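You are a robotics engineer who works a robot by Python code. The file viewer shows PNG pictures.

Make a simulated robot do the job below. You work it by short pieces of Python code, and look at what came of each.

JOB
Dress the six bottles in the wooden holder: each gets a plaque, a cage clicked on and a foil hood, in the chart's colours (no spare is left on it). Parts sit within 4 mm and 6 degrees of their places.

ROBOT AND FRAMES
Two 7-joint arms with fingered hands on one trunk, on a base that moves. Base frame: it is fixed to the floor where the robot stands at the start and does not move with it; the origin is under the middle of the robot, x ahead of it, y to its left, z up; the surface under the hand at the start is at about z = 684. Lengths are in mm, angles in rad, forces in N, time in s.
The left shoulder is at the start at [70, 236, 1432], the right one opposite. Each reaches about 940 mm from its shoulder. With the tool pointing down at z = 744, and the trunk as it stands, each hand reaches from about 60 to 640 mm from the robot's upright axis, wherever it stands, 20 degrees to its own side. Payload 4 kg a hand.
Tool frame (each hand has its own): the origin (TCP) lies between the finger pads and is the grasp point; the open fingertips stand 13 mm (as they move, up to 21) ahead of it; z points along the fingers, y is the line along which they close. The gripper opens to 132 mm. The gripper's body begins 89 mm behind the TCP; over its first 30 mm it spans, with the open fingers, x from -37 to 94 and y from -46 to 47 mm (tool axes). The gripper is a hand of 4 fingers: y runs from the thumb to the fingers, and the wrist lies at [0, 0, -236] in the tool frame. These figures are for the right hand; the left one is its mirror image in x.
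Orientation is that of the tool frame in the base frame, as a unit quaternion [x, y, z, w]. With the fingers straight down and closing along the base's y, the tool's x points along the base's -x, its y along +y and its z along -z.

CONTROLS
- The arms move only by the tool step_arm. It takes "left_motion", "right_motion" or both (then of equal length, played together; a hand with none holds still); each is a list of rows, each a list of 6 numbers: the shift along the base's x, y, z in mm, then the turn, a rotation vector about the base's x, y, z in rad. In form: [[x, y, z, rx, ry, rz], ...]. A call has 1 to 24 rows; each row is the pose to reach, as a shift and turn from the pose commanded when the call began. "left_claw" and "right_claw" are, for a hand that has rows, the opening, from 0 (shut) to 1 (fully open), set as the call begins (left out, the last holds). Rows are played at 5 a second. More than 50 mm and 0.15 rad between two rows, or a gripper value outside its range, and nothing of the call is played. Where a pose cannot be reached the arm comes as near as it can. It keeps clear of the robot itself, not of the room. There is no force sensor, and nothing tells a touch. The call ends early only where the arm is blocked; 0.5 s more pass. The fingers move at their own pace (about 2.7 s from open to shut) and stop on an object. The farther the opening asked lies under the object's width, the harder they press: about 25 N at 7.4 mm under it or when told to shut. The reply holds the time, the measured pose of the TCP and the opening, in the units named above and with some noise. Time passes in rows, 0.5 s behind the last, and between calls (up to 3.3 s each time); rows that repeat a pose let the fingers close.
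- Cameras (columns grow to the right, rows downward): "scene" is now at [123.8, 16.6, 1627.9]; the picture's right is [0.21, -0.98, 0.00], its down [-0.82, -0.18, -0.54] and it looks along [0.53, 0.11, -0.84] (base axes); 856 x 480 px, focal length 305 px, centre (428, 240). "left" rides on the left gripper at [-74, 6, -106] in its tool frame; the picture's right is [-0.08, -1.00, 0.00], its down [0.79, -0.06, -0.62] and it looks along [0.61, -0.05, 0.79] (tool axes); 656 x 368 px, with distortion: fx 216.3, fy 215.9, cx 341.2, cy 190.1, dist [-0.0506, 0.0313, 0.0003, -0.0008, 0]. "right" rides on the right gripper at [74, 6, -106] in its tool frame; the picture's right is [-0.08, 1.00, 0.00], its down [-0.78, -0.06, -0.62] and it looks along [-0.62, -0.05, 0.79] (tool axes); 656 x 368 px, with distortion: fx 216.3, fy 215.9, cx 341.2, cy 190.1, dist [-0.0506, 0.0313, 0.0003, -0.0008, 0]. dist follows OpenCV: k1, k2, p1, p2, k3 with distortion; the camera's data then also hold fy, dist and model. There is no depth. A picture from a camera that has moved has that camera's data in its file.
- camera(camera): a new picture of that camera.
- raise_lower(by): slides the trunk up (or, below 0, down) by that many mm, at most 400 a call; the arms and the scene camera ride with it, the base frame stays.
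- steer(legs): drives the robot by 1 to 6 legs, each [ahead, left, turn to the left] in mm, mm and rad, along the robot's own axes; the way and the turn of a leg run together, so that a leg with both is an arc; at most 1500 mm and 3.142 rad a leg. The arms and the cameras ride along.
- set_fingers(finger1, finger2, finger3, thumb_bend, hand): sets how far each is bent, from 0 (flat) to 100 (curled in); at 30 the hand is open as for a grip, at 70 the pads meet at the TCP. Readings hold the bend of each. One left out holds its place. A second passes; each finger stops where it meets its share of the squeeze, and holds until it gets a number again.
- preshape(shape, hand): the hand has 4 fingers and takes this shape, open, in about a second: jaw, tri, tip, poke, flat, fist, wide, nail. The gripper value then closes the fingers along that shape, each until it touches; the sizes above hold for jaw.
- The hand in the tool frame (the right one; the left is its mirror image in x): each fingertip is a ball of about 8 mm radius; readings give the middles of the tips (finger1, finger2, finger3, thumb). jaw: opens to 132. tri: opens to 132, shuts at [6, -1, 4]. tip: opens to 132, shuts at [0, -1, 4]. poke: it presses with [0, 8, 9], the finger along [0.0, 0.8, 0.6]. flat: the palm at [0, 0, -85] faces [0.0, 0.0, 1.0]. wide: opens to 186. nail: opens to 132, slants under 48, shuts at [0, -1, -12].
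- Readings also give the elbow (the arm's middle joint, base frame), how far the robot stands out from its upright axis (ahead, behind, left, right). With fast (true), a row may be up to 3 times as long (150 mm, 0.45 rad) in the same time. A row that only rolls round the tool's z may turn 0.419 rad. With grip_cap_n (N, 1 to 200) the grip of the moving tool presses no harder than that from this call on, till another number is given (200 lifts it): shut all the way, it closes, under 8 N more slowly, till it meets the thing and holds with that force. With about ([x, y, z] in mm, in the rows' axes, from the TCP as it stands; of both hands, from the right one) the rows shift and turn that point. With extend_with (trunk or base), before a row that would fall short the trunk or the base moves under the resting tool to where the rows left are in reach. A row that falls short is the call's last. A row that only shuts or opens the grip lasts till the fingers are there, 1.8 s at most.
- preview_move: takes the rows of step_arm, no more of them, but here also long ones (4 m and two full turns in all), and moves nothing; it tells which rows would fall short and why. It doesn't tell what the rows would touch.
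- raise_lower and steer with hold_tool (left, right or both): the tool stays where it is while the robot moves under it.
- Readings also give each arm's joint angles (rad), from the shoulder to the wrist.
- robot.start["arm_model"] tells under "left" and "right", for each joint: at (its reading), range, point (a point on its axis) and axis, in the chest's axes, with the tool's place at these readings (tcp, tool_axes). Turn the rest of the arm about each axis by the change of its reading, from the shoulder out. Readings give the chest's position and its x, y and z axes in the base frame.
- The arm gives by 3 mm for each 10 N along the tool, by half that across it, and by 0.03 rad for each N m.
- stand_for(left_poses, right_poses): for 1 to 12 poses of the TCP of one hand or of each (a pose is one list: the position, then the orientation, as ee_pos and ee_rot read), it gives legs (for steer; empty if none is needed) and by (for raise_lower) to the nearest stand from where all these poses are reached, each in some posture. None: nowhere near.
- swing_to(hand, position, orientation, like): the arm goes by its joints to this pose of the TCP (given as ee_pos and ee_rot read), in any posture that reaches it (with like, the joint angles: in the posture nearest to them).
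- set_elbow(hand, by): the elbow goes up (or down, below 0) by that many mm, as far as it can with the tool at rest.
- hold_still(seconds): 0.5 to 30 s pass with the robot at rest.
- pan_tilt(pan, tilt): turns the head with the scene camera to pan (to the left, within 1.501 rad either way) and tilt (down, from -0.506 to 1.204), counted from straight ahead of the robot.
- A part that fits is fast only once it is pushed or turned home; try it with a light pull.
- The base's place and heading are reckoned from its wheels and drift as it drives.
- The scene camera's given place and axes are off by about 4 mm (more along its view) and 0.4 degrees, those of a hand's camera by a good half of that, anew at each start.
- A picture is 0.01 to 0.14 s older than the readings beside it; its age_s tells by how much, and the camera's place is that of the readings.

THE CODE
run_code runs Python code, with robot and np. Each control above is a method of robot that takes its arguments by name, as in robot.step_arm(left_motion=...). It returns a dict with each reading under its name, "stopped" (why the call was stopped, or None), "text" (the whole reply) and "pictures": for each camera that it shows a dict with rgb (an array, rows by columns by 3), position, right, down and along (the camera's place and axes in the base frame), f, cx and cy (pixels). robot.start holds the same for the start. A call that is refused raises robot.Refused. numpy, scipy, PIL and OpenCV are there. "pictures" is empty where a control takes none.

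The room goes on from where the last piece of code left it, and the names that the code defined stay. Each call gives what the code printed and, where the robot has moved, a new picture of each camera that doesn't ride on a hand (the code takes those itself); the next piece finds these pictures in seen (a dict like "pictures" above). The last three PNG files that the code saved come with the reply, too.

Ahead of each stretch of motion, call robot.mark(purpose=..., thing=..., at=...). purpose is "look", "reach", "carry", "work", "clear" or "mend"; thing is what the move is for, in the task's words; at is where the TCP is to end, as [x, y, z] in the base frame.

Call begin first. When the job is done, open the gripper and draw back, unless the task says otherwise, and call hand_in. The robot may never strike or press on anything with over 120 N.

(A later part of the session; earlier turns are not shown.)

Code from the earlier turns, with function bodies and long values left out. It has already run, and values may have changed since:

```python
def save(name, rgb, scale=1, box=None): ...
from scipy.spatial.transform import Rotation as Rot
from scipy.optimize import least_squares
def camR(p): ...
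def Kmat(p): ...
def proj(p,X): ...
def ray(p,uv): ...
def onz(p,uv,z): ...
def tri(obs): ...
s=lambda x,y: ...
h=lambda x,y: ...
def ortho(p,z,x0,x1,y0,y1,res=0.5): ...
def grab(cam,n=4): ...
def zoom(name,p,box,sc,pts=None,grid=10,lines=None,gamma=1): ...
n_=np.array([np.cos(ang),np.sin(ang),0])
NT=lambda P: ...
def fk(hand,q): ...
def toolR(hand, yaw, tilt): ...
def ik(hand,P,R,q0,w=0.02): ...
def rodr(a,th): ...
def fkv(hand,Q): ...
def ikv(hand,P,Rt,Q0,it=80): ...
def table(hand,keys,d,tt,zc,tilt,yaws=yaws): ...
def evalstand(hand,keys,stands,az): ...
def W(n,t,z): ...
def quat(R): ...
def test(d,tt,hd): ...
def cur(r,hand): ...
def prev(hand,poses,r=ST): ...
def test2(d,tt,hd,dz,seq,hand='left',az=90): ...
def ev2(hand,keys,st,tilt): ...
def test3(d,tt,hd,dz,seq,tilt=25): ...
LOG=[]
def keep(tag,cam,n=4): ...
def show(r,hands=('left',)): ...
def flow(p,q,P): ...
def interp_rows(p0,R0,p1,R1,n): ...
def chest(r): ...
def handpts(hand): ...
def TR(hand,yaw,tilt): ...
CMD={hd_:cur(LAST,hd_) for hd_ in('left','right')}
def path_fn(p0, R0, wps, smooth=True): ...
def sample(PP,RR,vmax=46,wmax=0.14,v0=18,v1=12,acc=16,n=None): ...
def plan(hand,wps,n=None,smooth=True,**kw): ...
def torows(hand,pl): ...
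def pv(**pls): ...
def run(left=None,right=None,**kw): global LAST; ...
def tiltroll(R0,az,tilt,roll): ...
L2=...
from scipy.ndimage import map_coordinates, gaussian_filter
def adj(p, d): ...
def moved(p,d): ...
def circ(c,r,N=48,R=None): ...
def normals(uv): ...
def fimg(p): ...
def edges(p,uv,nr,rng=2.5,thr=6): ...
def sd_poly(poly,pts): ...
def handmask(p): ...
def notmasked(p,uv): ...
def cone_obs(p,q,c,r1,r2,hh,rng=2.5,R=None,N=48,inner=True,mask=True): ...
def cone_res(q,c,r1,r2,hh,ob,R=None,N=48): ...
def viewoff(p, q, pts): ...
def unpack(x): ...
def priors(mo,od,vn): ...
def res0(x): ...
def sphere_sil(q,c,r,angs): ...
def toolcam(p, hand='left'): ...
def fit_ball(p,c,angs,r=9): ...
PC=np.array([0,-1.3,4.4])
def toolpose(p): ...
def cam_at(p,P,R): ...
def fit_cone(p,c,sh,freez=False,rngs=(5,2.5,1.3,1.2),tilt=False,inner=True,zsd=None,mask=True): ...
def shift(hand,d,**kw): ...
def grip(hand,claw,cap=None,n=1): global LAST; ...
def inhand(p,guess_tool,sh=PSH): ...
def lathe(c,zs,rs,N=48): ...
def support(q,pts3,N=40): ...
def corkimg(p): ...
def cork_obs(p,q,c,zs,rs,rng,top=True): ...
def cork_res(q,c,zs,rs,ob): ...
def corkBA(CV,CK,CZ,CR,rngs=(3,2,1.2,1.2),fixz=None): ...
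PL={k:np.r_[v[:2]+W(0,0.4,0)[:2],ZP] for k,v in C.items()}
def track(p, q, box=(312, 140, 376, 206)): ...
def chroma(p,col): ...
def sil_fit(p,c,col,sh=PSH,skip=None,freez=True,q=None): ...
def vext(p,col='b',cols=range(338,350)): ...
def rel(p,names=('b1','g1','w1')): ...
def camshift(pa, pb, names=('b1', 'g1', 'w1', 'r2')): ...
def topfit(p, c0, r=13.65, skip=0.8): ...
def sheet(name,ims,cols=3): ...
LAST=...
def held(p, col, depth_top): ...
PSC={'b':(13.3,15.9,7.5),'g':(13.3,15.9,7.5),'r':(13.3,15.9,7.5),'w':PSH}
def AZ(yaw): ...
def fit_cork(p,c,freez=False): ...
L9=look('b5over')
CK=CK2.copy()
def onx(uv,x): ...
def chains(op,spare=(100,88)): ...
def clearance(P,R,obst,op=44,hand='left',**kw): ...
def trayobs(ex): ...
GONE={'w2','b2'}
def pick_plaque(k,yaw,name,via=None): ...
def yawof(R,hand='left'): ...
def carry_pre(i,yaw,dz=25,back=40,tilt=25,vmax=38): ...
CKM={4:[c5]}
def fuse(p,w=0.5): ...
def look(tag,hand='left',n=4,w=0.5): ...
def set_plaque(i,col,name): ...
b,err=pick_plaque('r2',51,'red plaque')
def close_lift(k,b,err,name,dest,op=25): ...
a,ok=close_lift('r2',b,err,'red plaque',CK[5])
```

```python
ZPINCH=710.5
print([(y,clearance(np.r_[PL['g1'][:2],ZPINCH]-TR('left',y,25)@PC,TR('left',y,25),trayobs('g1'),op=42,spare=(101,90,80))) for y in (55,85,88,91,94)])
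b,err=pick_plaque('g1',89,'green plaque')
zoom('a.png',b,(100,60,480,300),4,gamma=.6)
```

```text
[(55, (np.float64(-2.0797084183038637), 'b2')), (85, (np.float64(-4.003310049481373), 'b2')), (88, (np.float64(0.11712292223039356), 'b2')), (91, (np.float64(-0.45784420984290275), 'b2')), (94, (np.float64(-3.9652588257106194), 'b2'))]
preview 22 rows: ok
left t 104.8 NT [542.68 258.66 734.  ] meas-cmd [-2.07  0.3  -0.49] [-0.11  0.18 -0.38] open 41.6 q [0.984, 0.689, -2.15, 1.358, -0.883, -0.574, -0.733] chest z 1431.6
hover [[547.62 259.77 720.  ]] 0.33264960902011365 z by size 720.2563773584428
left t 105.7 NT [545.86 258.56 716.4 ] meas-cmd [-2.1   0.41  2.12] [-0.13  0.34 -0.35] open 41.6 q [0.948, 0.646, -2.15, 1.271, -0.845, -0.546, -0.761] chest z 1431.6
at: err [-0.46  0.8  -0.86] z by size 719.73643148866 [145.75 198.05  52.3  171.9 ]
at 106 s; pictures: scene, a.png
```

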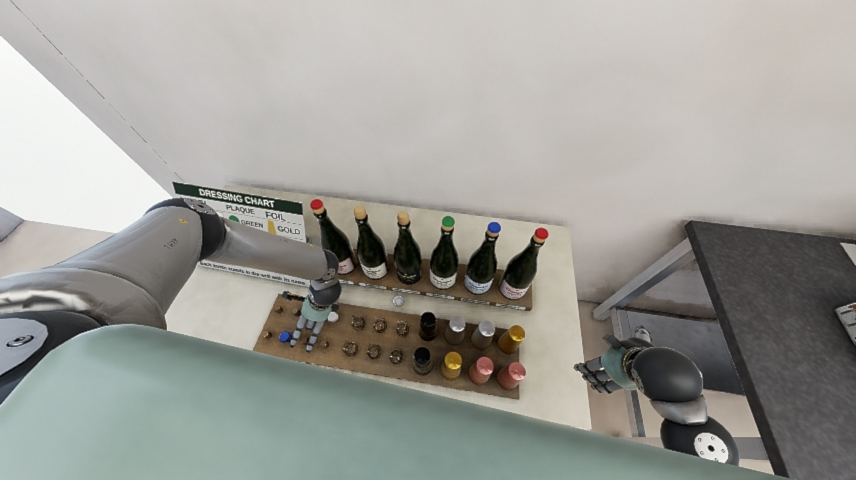

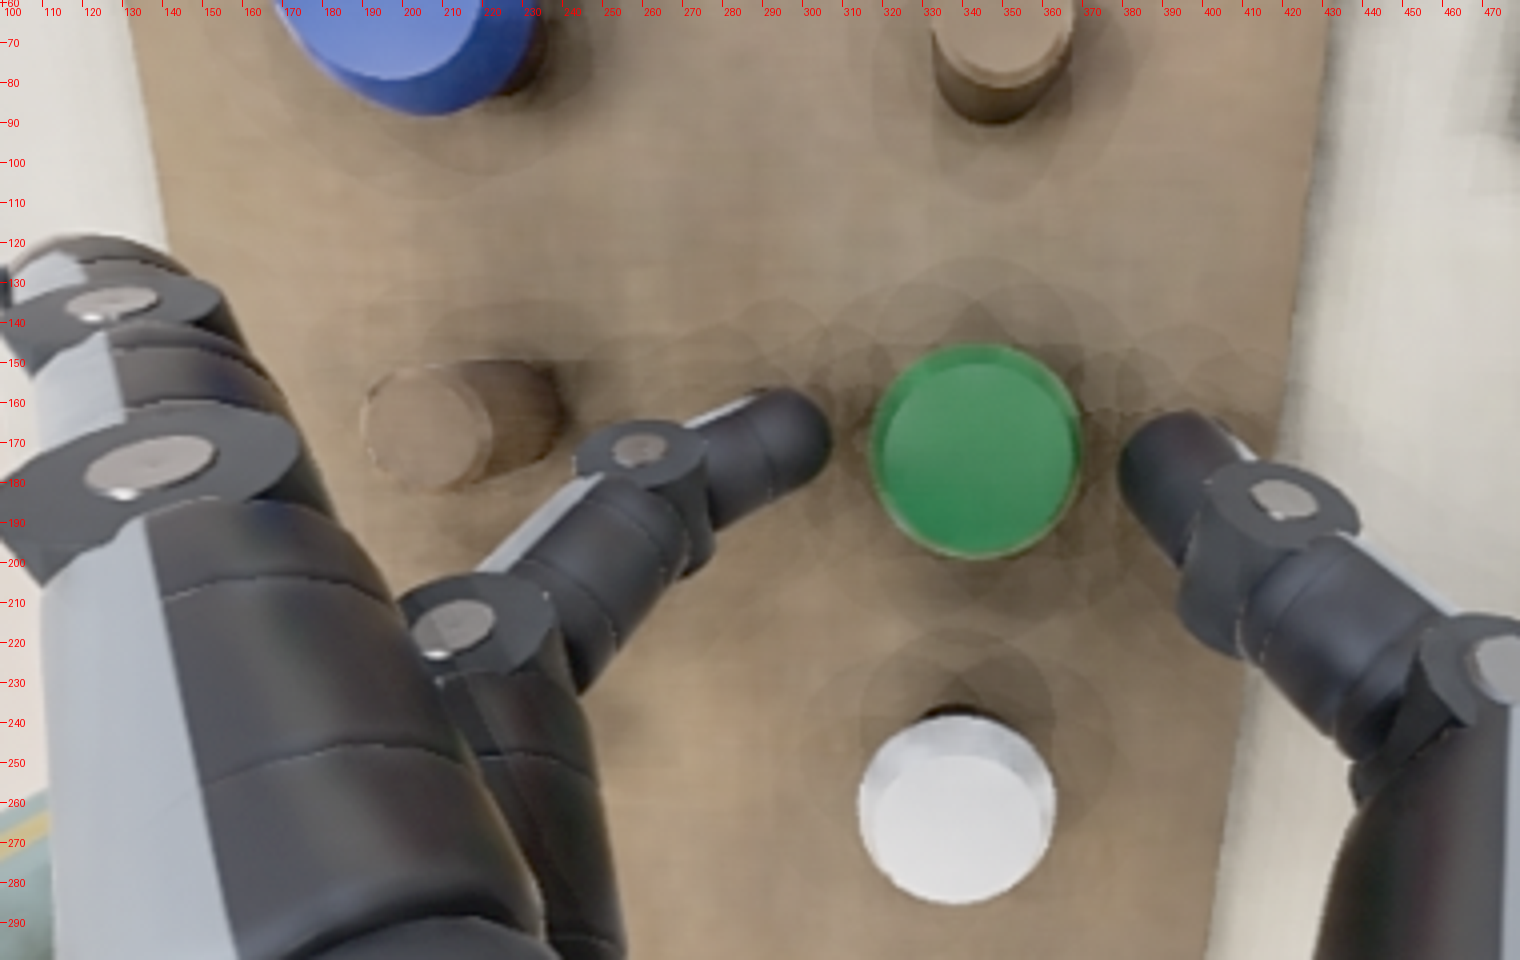

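```python
def botobs(i,top=2,r=16): return {'B%d'%j:(CK[j]+[0,0,top],r) for j in range(6) if j!=i}
print([(y,round(clearance(CK[1]+[0,0,-2]-AZ(y)*2,TR('left',y,25),botobs(1),op=30,spare=(101,90,78))[0])) for y in range(-45,46,5)])
err[2]=-2.5
a,ok=close_lift('g1',b,err,'green plaque',CK[1])
zoom('b.png',a,(160,100,420,290),4,gamma=.6)
if ok and carry_pre(1,30): print(set_plaque(1,'g','green plaque'))
```

```text
[(-45, 20), (-40, 14), (-35, 7), (-30, 1), (-25, -6), (-20, -12), (-15, -12), (-10, -12), (-5, -3), (0, 6), (5, 2), (10, 1), (15, 2), (20, 5), (25, 10), (30, 16), (35, 22), (40, 29), (45, 35)]
left t 108.0 NT [547.15 258.75 738.9 ] meas-cmd [-0.43  0.11  1.62] [-0.2   0.21 -0.21] open 27.1 q [0.991, 0.695, -2.138, 1.361, -0.895, -0.572, -0.737] chest z 1431.6
held [-2.56 -1.67 -3.89] [149.3  201.35  52.05 175.32] [26.0, 63.0, 21.0, 61.0] [[0.4, 20.0, 4.6], [0.4, -24.0, 3.0]]
preview 15 rows: ok
left t 111.5 NT [ 693.87   85.92 1055.9 ] meas-cmd [-0.39 -0.58  1.19] [-0.06  0.05 -0.26] open 27.1 q [1.824, 0.642, -2.196, 2.063, -1.223, -0.443, -1.178] chest z 1431.0
held [-2.29 -2.07 -4.01] [149.6  202.55  52.95 176.08] 27.1 [26.0, 63.0, 22.0, 61.0]
cork [[ 730.71  106.9  1029.71]] 0.2531580436610534 was [[ 729.04  106.39 1029.71]]
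left t 113.2 NT [ 729.51  109.3  1028.2 ] meas-cmd [-0.11  0.55  0.64] [-0.04 -0.09 -0.12] open 27.2 q [1.74, 0.693, -2.18, 1.911, -1.138, -0.468, -1.374] chest z 1430.8
cork - plaque [ 0.01 -0.88 -3.37] [-2.38 -2.01 -3.97]
grip t 114.7 None open 42.9 [[-22.9, 101.0, -11.5], [0.2, 28.7, 5.6], [23.4, 97.8, -8.7], [0.0, -30.9, 2.6]] [3.0, 57.0, 5.0, 56.0]
seated [[ 730.55  107.57 1033.14]] 0.6016941117378728 vs cork [0.2  0.92 3.43]
True
at 115 s; pictures: scene, b.png, a.png
```

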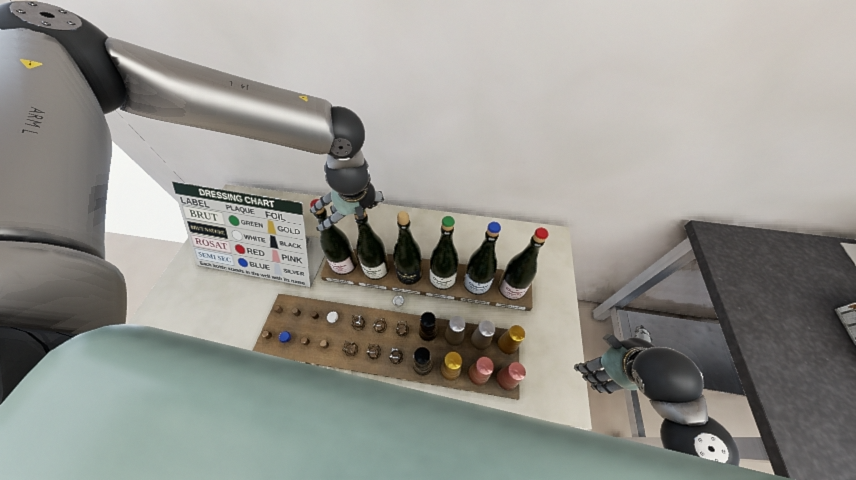

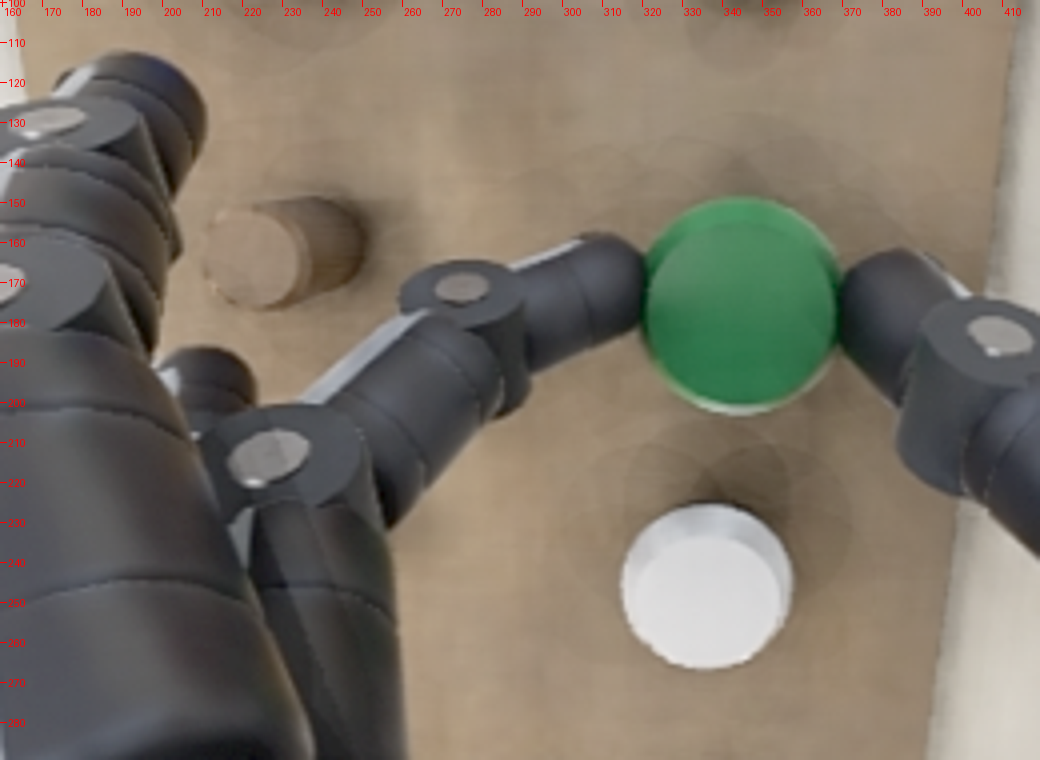

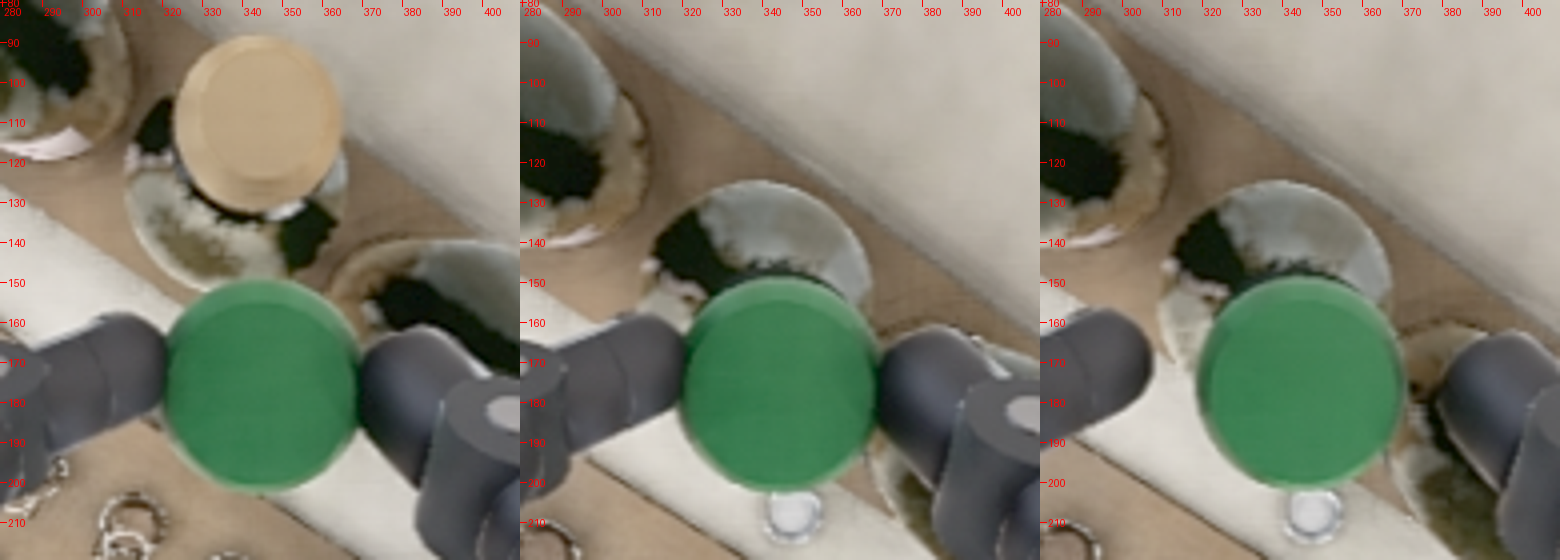

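```python
T={p_['tag']:p_ for p_ in LOG if 'q' in p_}
a=T['rel1']; zoom('a.png',a,(0,0,656,368),2,grid=50)
zoom('b.png',T['down3'],(270,170,370,250),12)
zoom('c.png',L2,(480,0,656,260),5)
```

```text
at 115 s; pictures: a.png, b.png, c.png
```

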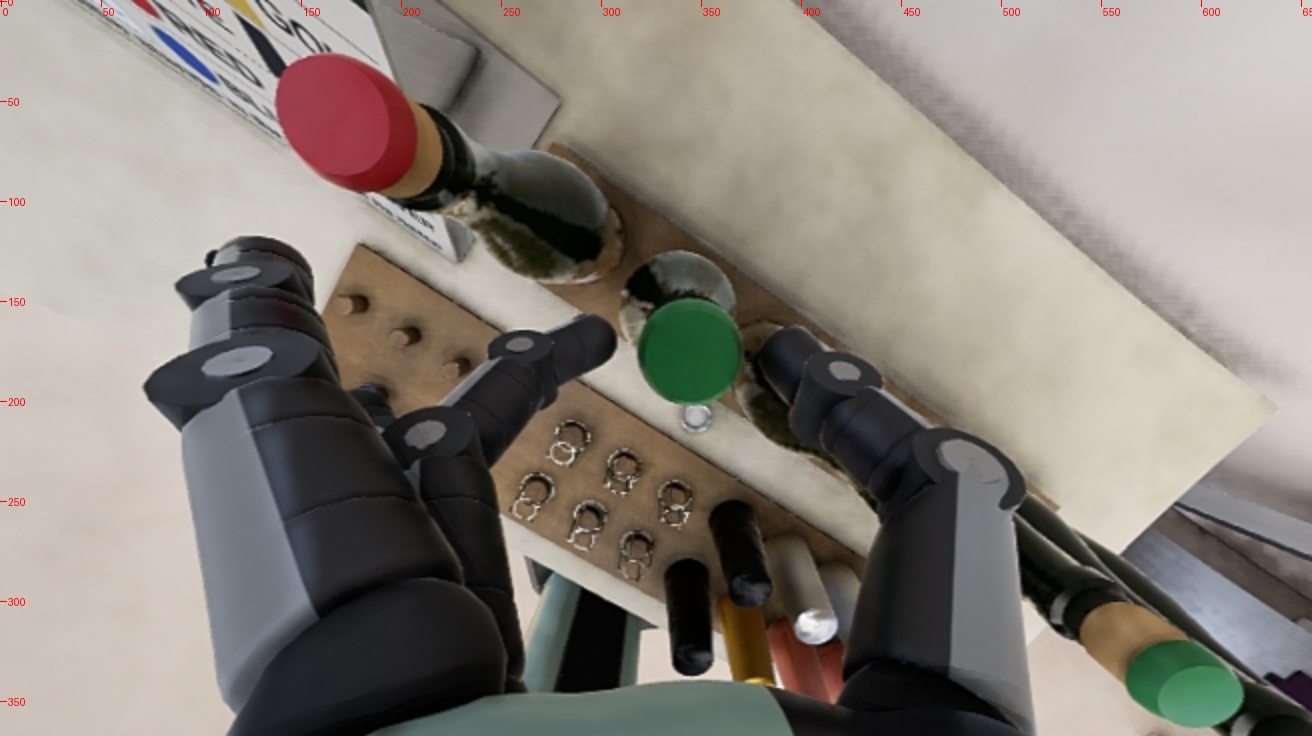

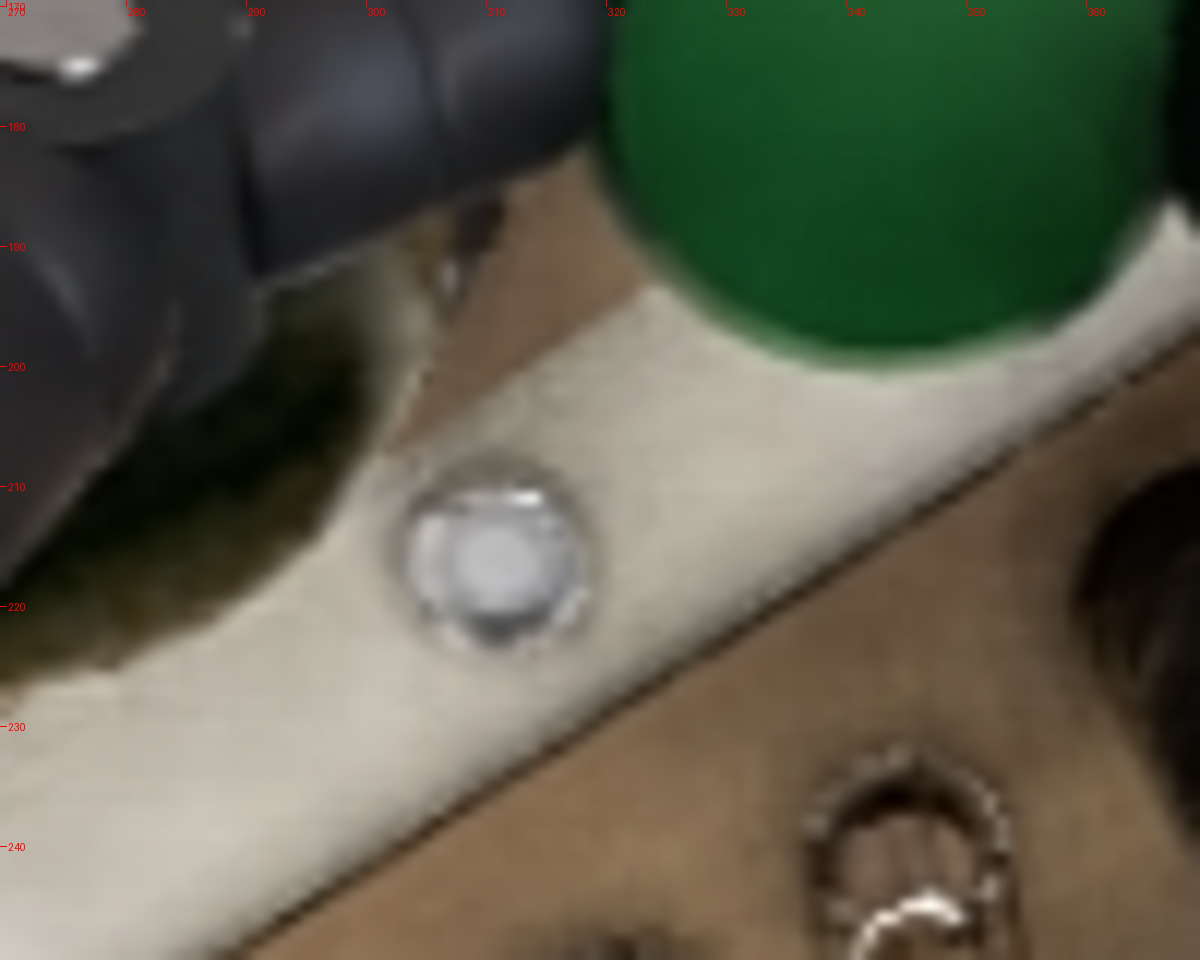

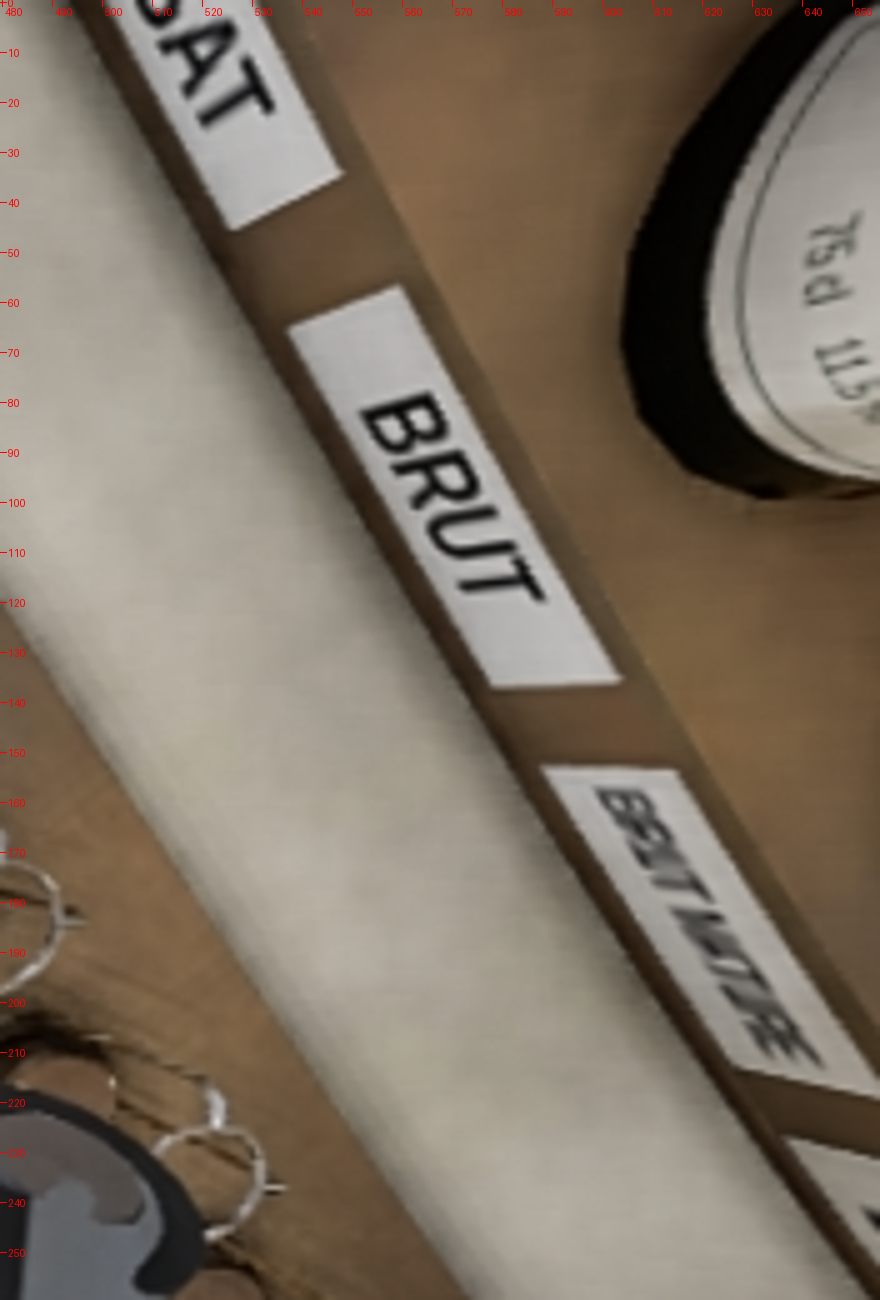

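```python
X,e=tri([(T['down3']['q'],(311,216.4)),(T['rel1']['q'],(347.3,207.6)),(L9['q'],(284.3,245))]); print('plaque',NT(X),e)
print('holder top edge',NT(onz(T['down3']['q'],[(303,206.8),(323.5,193.5)],720)), NT(onz(T['down3']['q'],[(303,206.8),(323.5,193.5)],700)))
def onn(q,uv,n0):
    d=ray(q,uv); o=q['position']; return o+d*((n0-o@n_)/(d@n_))[:,None]
for n0 in (664,668,672): print(n0,NT(onn(L2['q'],[(523,51),(590,160),(560,42),(616,146)],n0)))
print('board edge',NT(onz(T['down3']['q'],[(290,248.5),(369,195.5)],688)),NT(onz(L2['q'],[(480,123),(574,259)],688)))
print('board corner',tri([(T['rel1']['q'],(179,121.5)),(T['g2lift']['q'],(470,23.5)),(T['r1at']['q'],(374,81.5))]))
print(proj(T['r1at']['q'],np.array([W(592,405,688),W(592,405,684)])))
zoom('a.png',T['r1at'],(340,60,420,130),12)
zoom('b.png',L2,(130,0,230,80),12)
```

```text
plaque [[636.73  16.75 684.98]] [array([-0.3, -0.2]), array([ 0.4, -0.5]), array([0.6, 0.6])]
holder top edge [[671.25   7.09 720.  ]
 [670.35 -45.02 720.  ]] [[667.72  13.17 700.  ]
 [666.78 -41.33 700.  ]]
664 [[664.   172.89 693.61]
 [664.    35.57 695.59]
 [664.   166.03 722.62]
 [664.    55.19 720.98]]
668 [[668.   171.7  688.92]
 [668.    31.48 690.94]
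 [668.   164.7  718.55]
 [668.    51.51 716.87]]
672 [[672.   170.52 684.23]
 [672.    27.4  686.29]
 [672.   163.37 714.47]
 [672.    47.84 712.76]]
board edge [[ 599.8   104.08  688.  ]
 [ 602.72 -120.46  688.  ]] [[600.22 142.24 688.  ]
 [601.18 -71.34 688.  ]]
board corner (array([479.95, 544.93, 690.23]), [array([-0.1,  0.1]), array([-0.8, -0.4]), array([1.1, 0.3])])
[[368.23  95.42]
 [367.34  96.56]]
at 115 s; pictures: a.png, b.png
```

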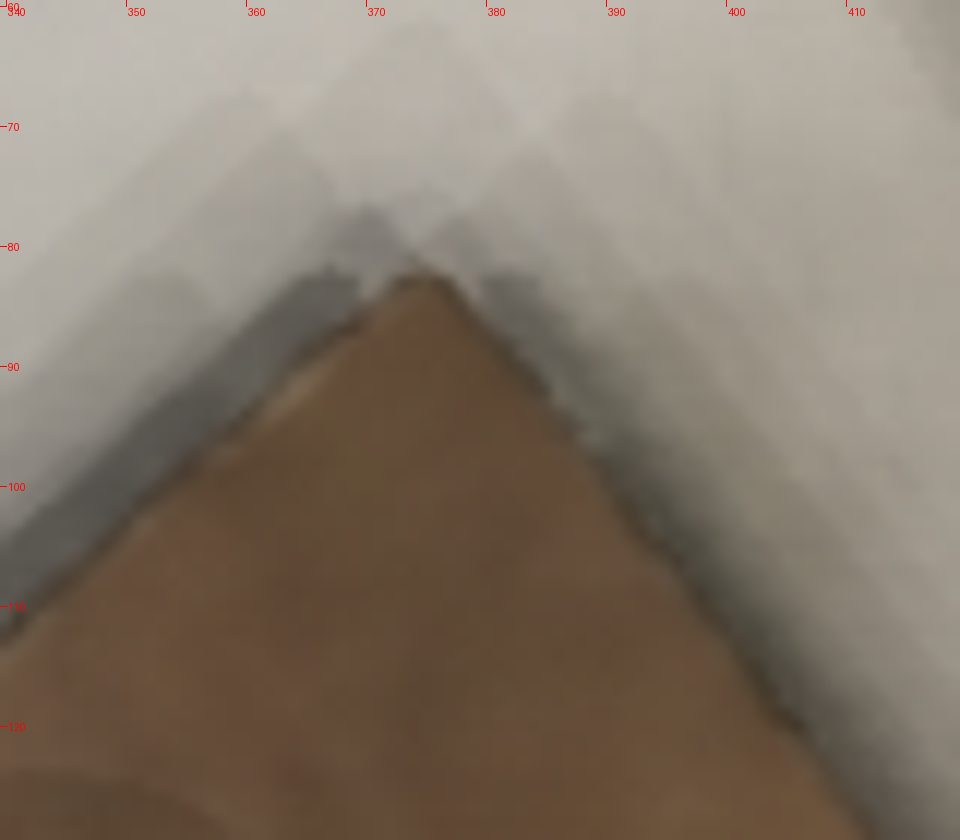

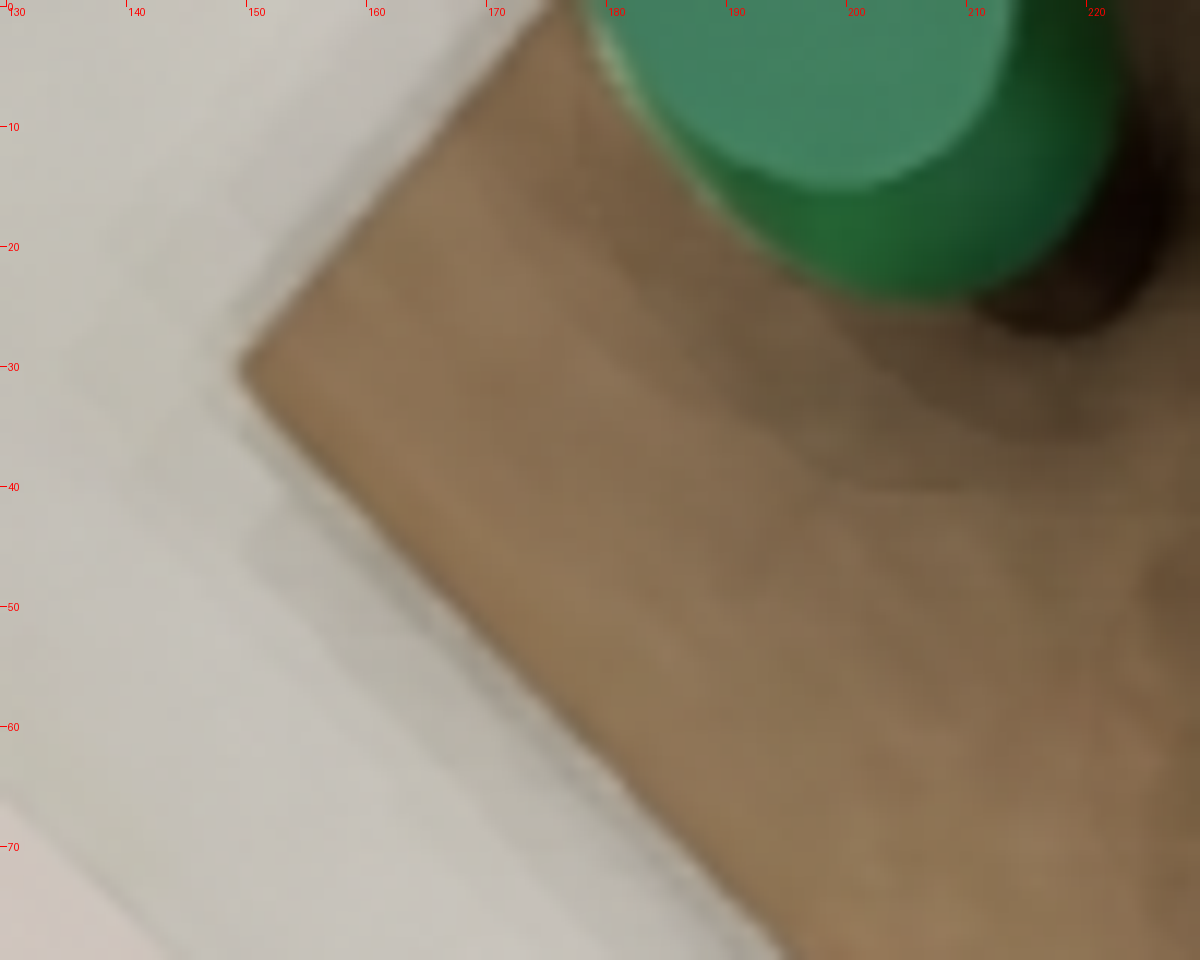

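```python
WF=W(636.7,16.8,684)
def rollR(yaw,roll,tilt=90):
    R=TR('left',yaw,tilt); return R@Rot.from_euler('z',-roll,degrees=True).as_matrix()
print(np.abs(rollR(-20,180)-TR('left',160,-90)).max())
C3=CK[2]
seq=[(W(620,80,1060),TR('left',45,20)),(W(590,40,950),TR('left',110,5)),(W(610,20,820),TR('left',172,-6)),(WF+[0,0,10],TR('left',172,-6)),(W(625,17,850),TR('left',172,-6)),(W(650,10,1050),TR('left',165,-6)),(C3+[0,0,30],TR('left',160,-6)),(C3+[0,0,5],TR('left',160,-6)),(C3+[0,0,30],TR('left',160,-6)),
 (W(660,10,1060),TR('left',160,-45)),(W(660,15,1040),rollR(-20,180)),(C3+[0,0,6],rollR(-20,180)),(W(665,0,1055),rollR(-15,170)),(W(660,-6,1055),rollR(0,90)),(W(665,-15,1055),rollR(20,0)),(C3+[0,0,-5],rollR(20,0)),(W(660,-20,1040),rollR(20,0))]
pv(left=(np.array([s_[0] for s_ in seq]),np.array([s_[1] for s_ in seq])))
cp,cR=chest(LAST); q=np.array(LAST['left_joint angles'])
for P_,R_ in seq:
    Q,er,mg,pts=ikv('left',(cR.T@(P_-cp))[None],(cR.T@R_)[None],q); q=Q[0]; print(NT(P_)[0].round(),q,er.round(1),mg,NT(pts[0,3]@cR.T+cp).round())
```

```text
3.469446951953614e-16
preview 17 rows: left hand would fall short: row 15, 16, 17 (row 15: joint 5, 7 at its end (1 is at the shoulder); short by 10.0 mm and 1.553 rad; another posture of the arm reaches the last pose; with extend_with the robot looks for a place from which the rows are in reach)
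left fingertips at the last pose, as now bent (base frame): [[577.0, 221.0, 1064.0], [631.0, 171.0, 1040.0], [581.0, 221.0, 1018.0], [663.0, 120.0, 1040.0]]
[ 620.   80. 1060.] [ 1.92  0.56 -2.29  2.21 -1.24 -0.3  -0.72] [0.] [0.23] [[ 549.  235. 1517.]]
[590.  40. 950.] [ 1.55  0.62 -2.13  1.93 -1.12 -0.2   0.11] [0.] [0.34] [[ 552.  251. 1408.]]
[610.  20. 820.] [ 1.01  0.66 -1.79  1.63 -0.93 -0.53  0.76] [0.] [0.54] [[ 500.  264. 1272.]]
[637.  17. 694.] [ 0.67  0.45 -1.47  1.06 -0.72 -0.52  0.23] [0.] [0.75] [[ 456.  200. 1178.]]
[625.  17. 850.] [ 1.13  0.65 -1.85  1.67 -0.97 -0.47  0.85] [0.] [0.5] [[ 517.  261. 1299.]]
[ 650.   10. 1050.] [ 1.79  0.66 -2.1   2.01 -1.1  -0.1   1.1 ] [0.] [0.37] [[ 542.  263. 1479.]]
[ 728.   -6. 1060.] [ 1.78  0.54 -2.08  1.71 -1.08  0.05  0.86] [0.] [0.39] [[ 560.  227. 1483.]]
[ 728.   -6. 1035.] [ 1.71  0.54 -2.07  1.68 -1.07  0.    0.84] [0.] [0.4] [[ 563.  226. 1462.]]
[ 728.   -6. 1060.] [ 1.78  0.54 -2.08  1.71 -1.08  0.05  0.86] [0.] [0.39] [[ 560.  227. 1483.]]
[ 660.   10. 1060.] [ 0.88  1.17 -1.44  2.34 -0.41 -0.93  0.13] [0.] [0.17] [[ 391.  388. 1330.]]
[ 660.   15. 1040.] [-0.25  0.79 -0.81  1.96  0.71  0.09 -1.09] [0.] [0.55] [[ 215.  322. 1174.]]
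[ 728.   -6. 1036.] [-0.11  0.66 -0.74  1.83  0.55  0.04 -1.09] [0.] [0.68] [[ 246.  285. 1143.]]
[ 665.   -0. 1055.] [-0.31  0.65 -0.72  2.01  0.68  0.03 -1.42] [0.] [0.5] [[ 191.  286. 1149.]]
[ 660.   -6. 1055.] [-0.12  0.53 -1.04  1.95  1.15 -0.08 -2.95] [0.1] [0.05] [[ 230.  243. 1119.]]
[ 665.  -15. 1055.] [ 1.22  0.27 -2.37  1.9  -0.18 -2.01 -2.06] [129.3] [0.] [[ 559.  143. 1293.]]
[ 728.   -6. 1025.] [ 1.18  0.3  -2.27  1.68 -0.42 -2.01 -1.9 ] [22.2] [0.] [[ 554.  151. 1284.]]
[ 660.  -20. 1040.] [ 1.18  0.24 -2.38  1.85 -0.18 -2.01 -2.05] [128.4] [0.] [[ 555.  134. 1281.]]
at 115 s; pictures: scene
```

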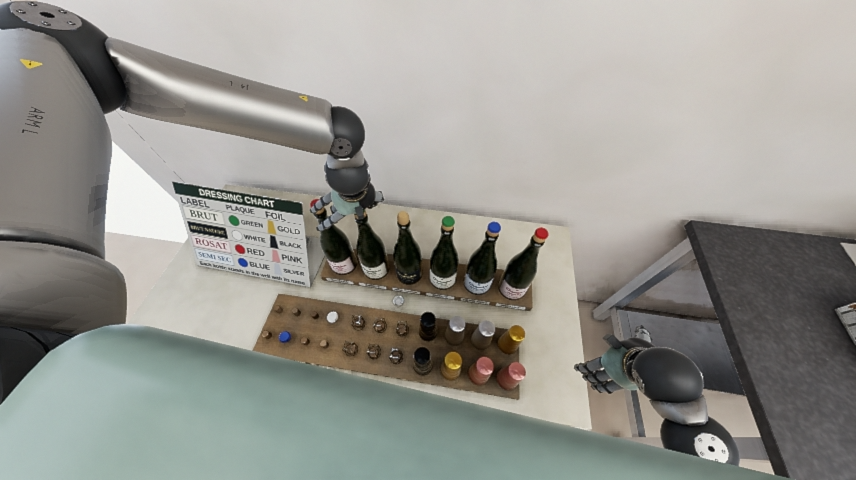

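```python
seq2=seq[:12]+[(W(680,0,1055),rollR(-15,190)),(W(675,-6,1055),rollR(0,270)),(W(680,-15,1055),rollR(18,350)),(C3+[0,0,-5],rollR(20,360)),(W(660,-20,1040),rollR(20,360))]
ok=pv(left=(np.array([s_[0] for s_ in seq2]),np.array([s_[1] for s_ in seq2])))
if ok:
    P0,R0_=CMD['left']
    robot.mark(purpose="mend",thing="fallen white plaque",at=list(WF))
    pl=plan('left',[(P0+[0,0,24]-n_*4,R0_),(W(660,85,1058),TR('left',42,22)),(W(590,50,1000),TR('left',85,12))])
    if pv(left=pl):
        run(left=pl)
        LAST=robot.preshape(shape="nail",hand="left"); print(LAST['left_opening'],LAST['left_fingertips'],LAST['left_bend'])
        pl=plan('left',[(W(592,30,900),TR('left',140,2)),(W(615,18,800),TR('left',172,-6)),(W(632,17,745),TR('left',172,-6))])
        if pv(left=pl):
            run(left=pl,left_claw=44/132); print(LAST['left_opening'],LAST['left_fingertips'],LAST['left_bend'])
            n1=look('nail1',w=.3); save('a.png',n1['rgb'],2)
```

```text
preview 17 rows: left hand would fall short: row 14, 15, 16, 17 (row 14: joint 3, 5 at its end (1 is at the shoulder); short by 3.0 mm and 1.641 rad; another posture of the arm reaches the last pose; with extend_with the robot looks for a place from which the rows are in reach)
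left fingertips at the last pose, as now bent (base frame): [[577.0, 221.0, 1064.0], [631.0, 171.0, 1040.0], [581.0, 221.0, 1018.0], [663.0, 120.0, 1040.0]]
at 115 s; pictures: scene
```

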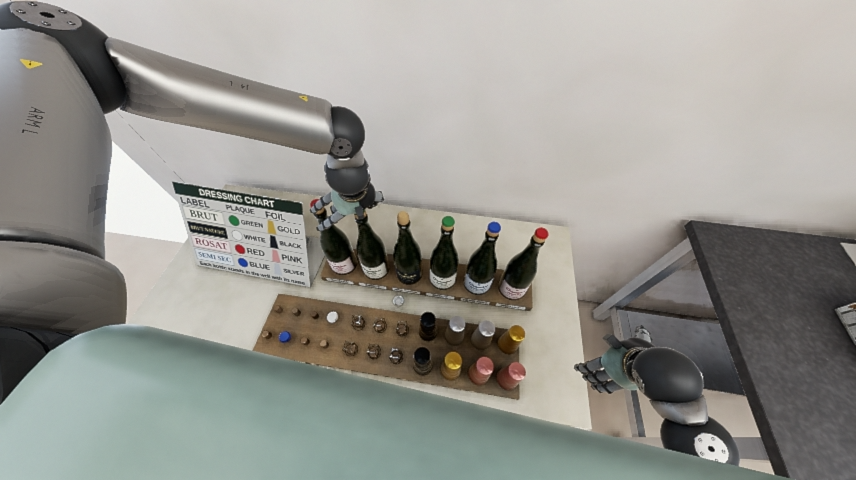

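```python
def torows(hand,pl):
    p0,R0=CMD[hand]; rows=[]; prev_=np.zeros(3)
    for p,R in zip(*pl):
        rv=Rot.from_matrix(R@R0.T).as_rotvec(); th=np.linalg.norm(rv)
        if th>1e-6:
            alt=rv*(th-2*np.pi)/th
            if np.linalg.norm(alt-prev_)<np.linalg.norm(rv-prev_): rv=alt
        prev_=rv; rows.append([float(x) for x in list(p-p0)+list(rv)])
    return rows
def pseq(sq): return pv(left=(np.array([s_[0] for s_ in sq]),np.array([s_[1] for s_ in sq])))
base=seq[:12]
for rl in ([190,230,270,310,350],[170,130,90,50,10]):
    sq=base+[(W(678,-6,1055),rollR(y_,r_)) for y_,r_ in zip((-15,-8,0,8,18),rl)]+[(C3+[0,0,-5],rollR(20,0))]
    pseq(sq)
print(np.array(torows('left',(np.array([s_[0] for s_ in sq]),np.array([s_[1] for s_ in sq]))))[:,3:])
```

```text
preview 18 rows: ok
preview 18 rows: left hand would fall short: row 16, 17, 18 (row 16: joint 5, 7 at its end (1 is at the shoulder); short by 1.0 mm and 0.611 rad; another posture of the arm reaches the last pose; with extend_with the robot looks for a place from which the rows are in reach)
left fingertips at the last pose, as now bent (base frame): [[640.0, 252.0, 1048.0], [694.0, 202.0, 1025.0], [644.0, 252.0, 1002.0], [726.0, 151.0, 1025.0]]
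[[-0.07  0.05  0.26]
 [-0.38  0.04  1.38]
 [-0.64 -0.3   2.4 ]
 [-0.64 -0.3   2.4 ]
 [-0.64 -0.3   2.4 ]
 [-0.64 -0.26  2.29]
 [-0.64 -0.22  2.2 ]
 [-0.64 -0.22  2.2 ]
 [-0.64 -0.22  2.2 ]
 [-1.4  -0.49  1.93]
 [-2.19 -0.77  1.34]
 [-2.19 -0.77  1.34]
 [-2.05 -0.96  1.26]
 [-1.44 -1.29  0.83]
 [-0.75 -1.4   0.48]
 [-0.06 -1.3   0.17]
 [ 0.58 -0.98 -0.09]
 [ 0.72 -0.88 -0.16]]
at 115 s; pictures: scene
```

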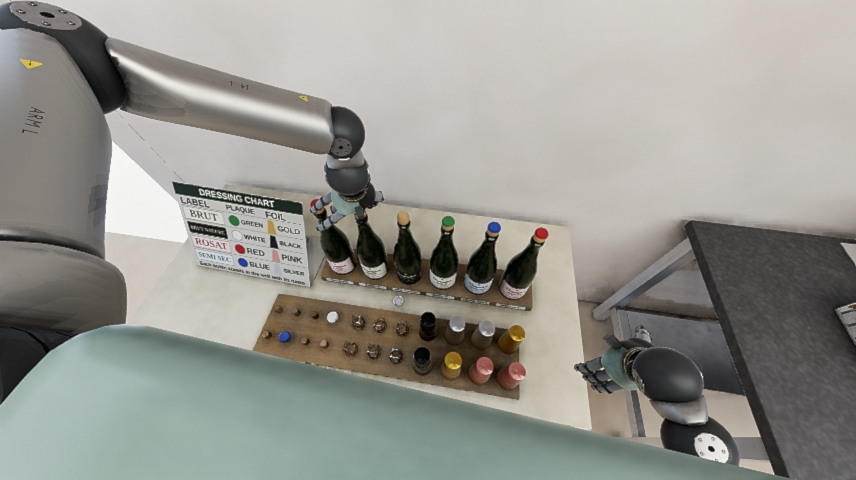

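```python
P0,R0_=CMD['left']
robot.mark(purpose="mend",thing="fallen white plaque",at=list(WF))
pl=plan('left',[(P0+[0,0,24]-n_*4,R0_),(W(660,85,1058),TR('left',42,22)),(W(590,50,1000),TR('left',85,12))])
if pv(left=pl):
    run(left=pl)
    LAST=robot.preshape(shape="nail",hand="left"); print(LAST['left_opening'],LAST['left_fingertips'],LAST['left_bend'])
    pl=plan('left',[(W(592,30,910),TR('left',140,2)),(W(612,18,820),TR('left',172,-6)),(W(632,17,740),TR('left',172,-6))])
    if pv(left=pl):
        run(left=pl,left_claw=44/132); print(LAST['left_opening'],LAST['left_fingertips'],LAST['left_bend'])
        n1=look('nail1',w=.3); save('a.png',n1['rgb'],2)
```

```text
preview 10 rows: ok
left t 117.2 NT [589.58  51.28 999.1 ] meas-cmd [-0.72  1.13 -0.9 ] [ 0.07 -0.17  0.04] open 42.9 q [1.691, 0.538, -2.168, 2.044, -1.251, -0.175, -0.133] chest z 1431.4
131.8 [[-23.2, 102.2, -12.0], [0.4, 72.7, 6.3], [22.8, 101.2, -11.6], [-0.2, -73.4, 4.9]] [1.0, 31.0, 1.0, 30.0]
preview 15 rows: ok
left t 121.5 NT [631.99  19.01 742.6 ] meas-cmd [-0.51  1.95  2.6 ] [ 0.13  0.04 -0.19] open 42.2 q [1.054, 0.466, -2.079, 1.319, -0.667, -0.351, 0.744] chest z 1432.3
42.2 [[-22.8, 103.4, -12.1], [0.7, 28.8, -11.2], [23.0, 100.7, -10.2], [-0.3, -32.0, -11.9]] [1.0, 61.0, 2.0, 42.0]
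at 122 s; pictures: scene, a.png
```

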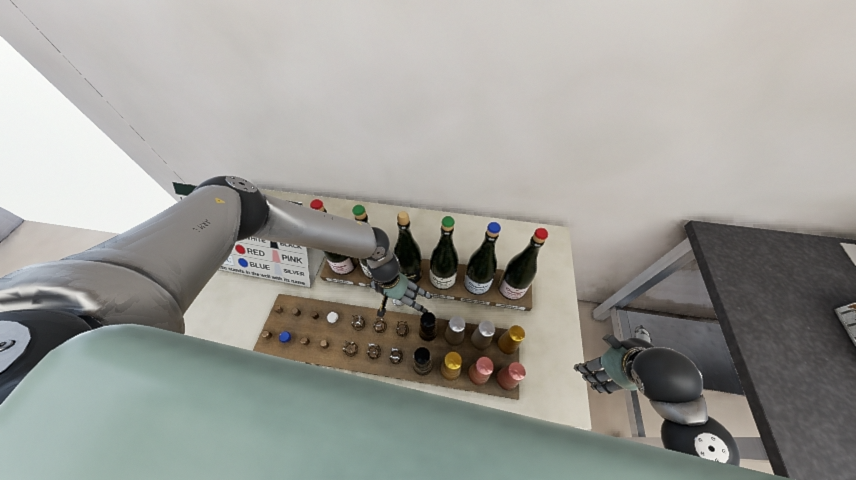

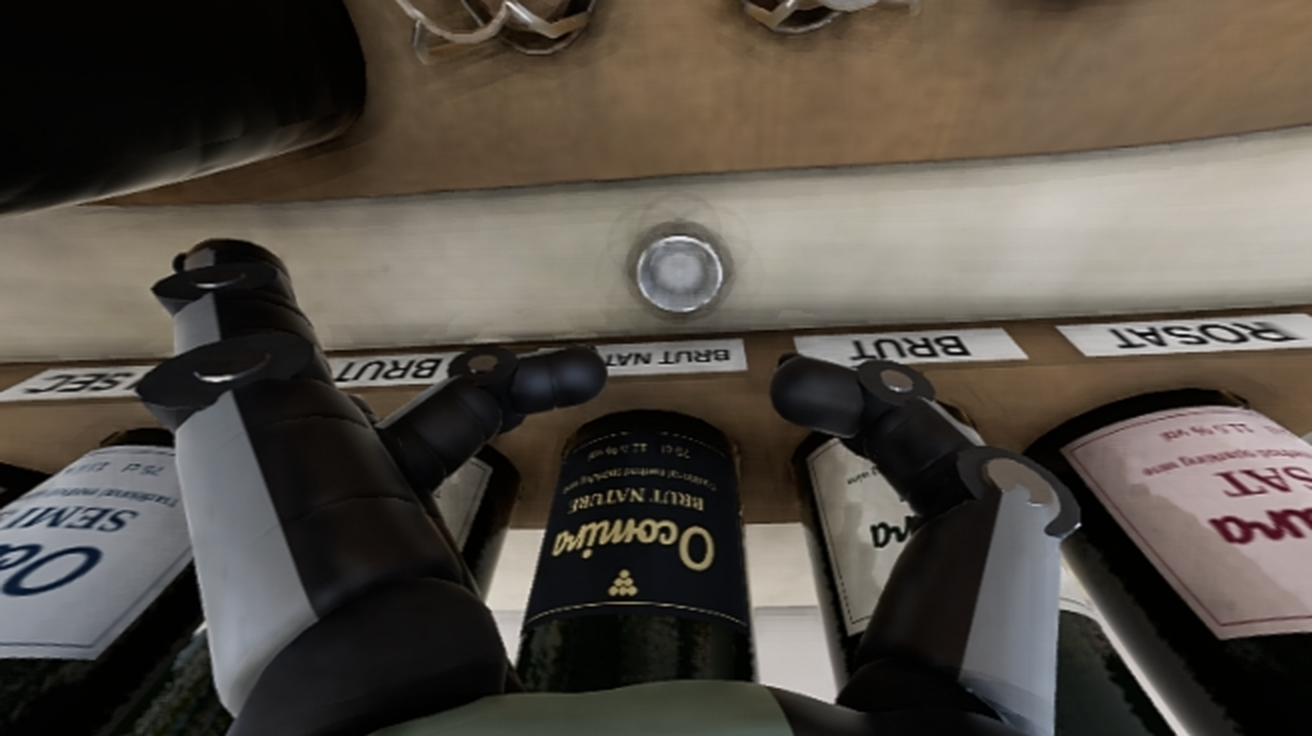

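```python
def ring_fit(p,c,r,rngs=(6,3,1.5,1.5),freez=False,R=None,skip=None,ridge=True,thr=5):
    # bright thin ring: ridge search
    q=p['q']; v=np.array(c,float); z0=v[2]; im=fimg(p).mean(2)
    for g in rngs:
        uv=proj(q,circ(v,r,48,R)); nr=normals(uv); ss=np.arange(-g,g+.01,.1); P=uv[:,None]+nr[:,None]*ss[None,:,None]
        f_=lambda d:map_coordinates(im,[P[:,:,1]+nr[:,1:2]*d,P[:,:,0]+nr[:,0:1]*d],order=3,mode='nearest')
        rd=f_(0)-.5*(f_(1.8)+f_(-1.8)); i=rd.argmax(1); ok=(rd.max(1)>thr)&(i>0)&(i<len(ss)-1)
        if skip is not None: ok&=np.abs(nr[:,0])<skip
        e=uv+nr*ss[i][:,None]
        s_=least_squares(lambda v:np.r_[np.sum((proj(q,circ(v,r,48,R))-e)*nr,1)[ok]/.4,(v[2]-z0)/(30 if freez and g<4 else .01)],v,loss='soft_l1'); v=s_.x
    return v,np.std(s_.fun)*.4,ok.sum()
v,e,n=ring_fit(n1,WF+[0,0,7.3],15.4); print(NT(v),e,n, NT(ring_fit(n1,v,15.4,freez=True)[0]))
zoom('a.png',n1,(220,100,470,230),7,gamma=.6,lines=[proj(n1['q'],circ(v,15.4))])
print('holder base',NT(onz(n1['q'],[(320,166),(400,161),(500,157)],684)),'board edge',NT(onz(n1['q'],[(200,99),(340,89),(450,80)],690)))
```

```text
[[634.34  16.07 691.3 ]] 0.23817365800263812 48 [[633.5   16.15 692.84]]
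holder base [[666.31  -3.73 684.  ]
 [665.13  67.37 684.  ]
 [665.83 154.91 684.  ]] board edge [[598.45 -77.68 690.  ]
 [598.78  19.17 690.  ]
 [597.29  90.63 690.  ]]
at 122 s; pictures: a.png
```

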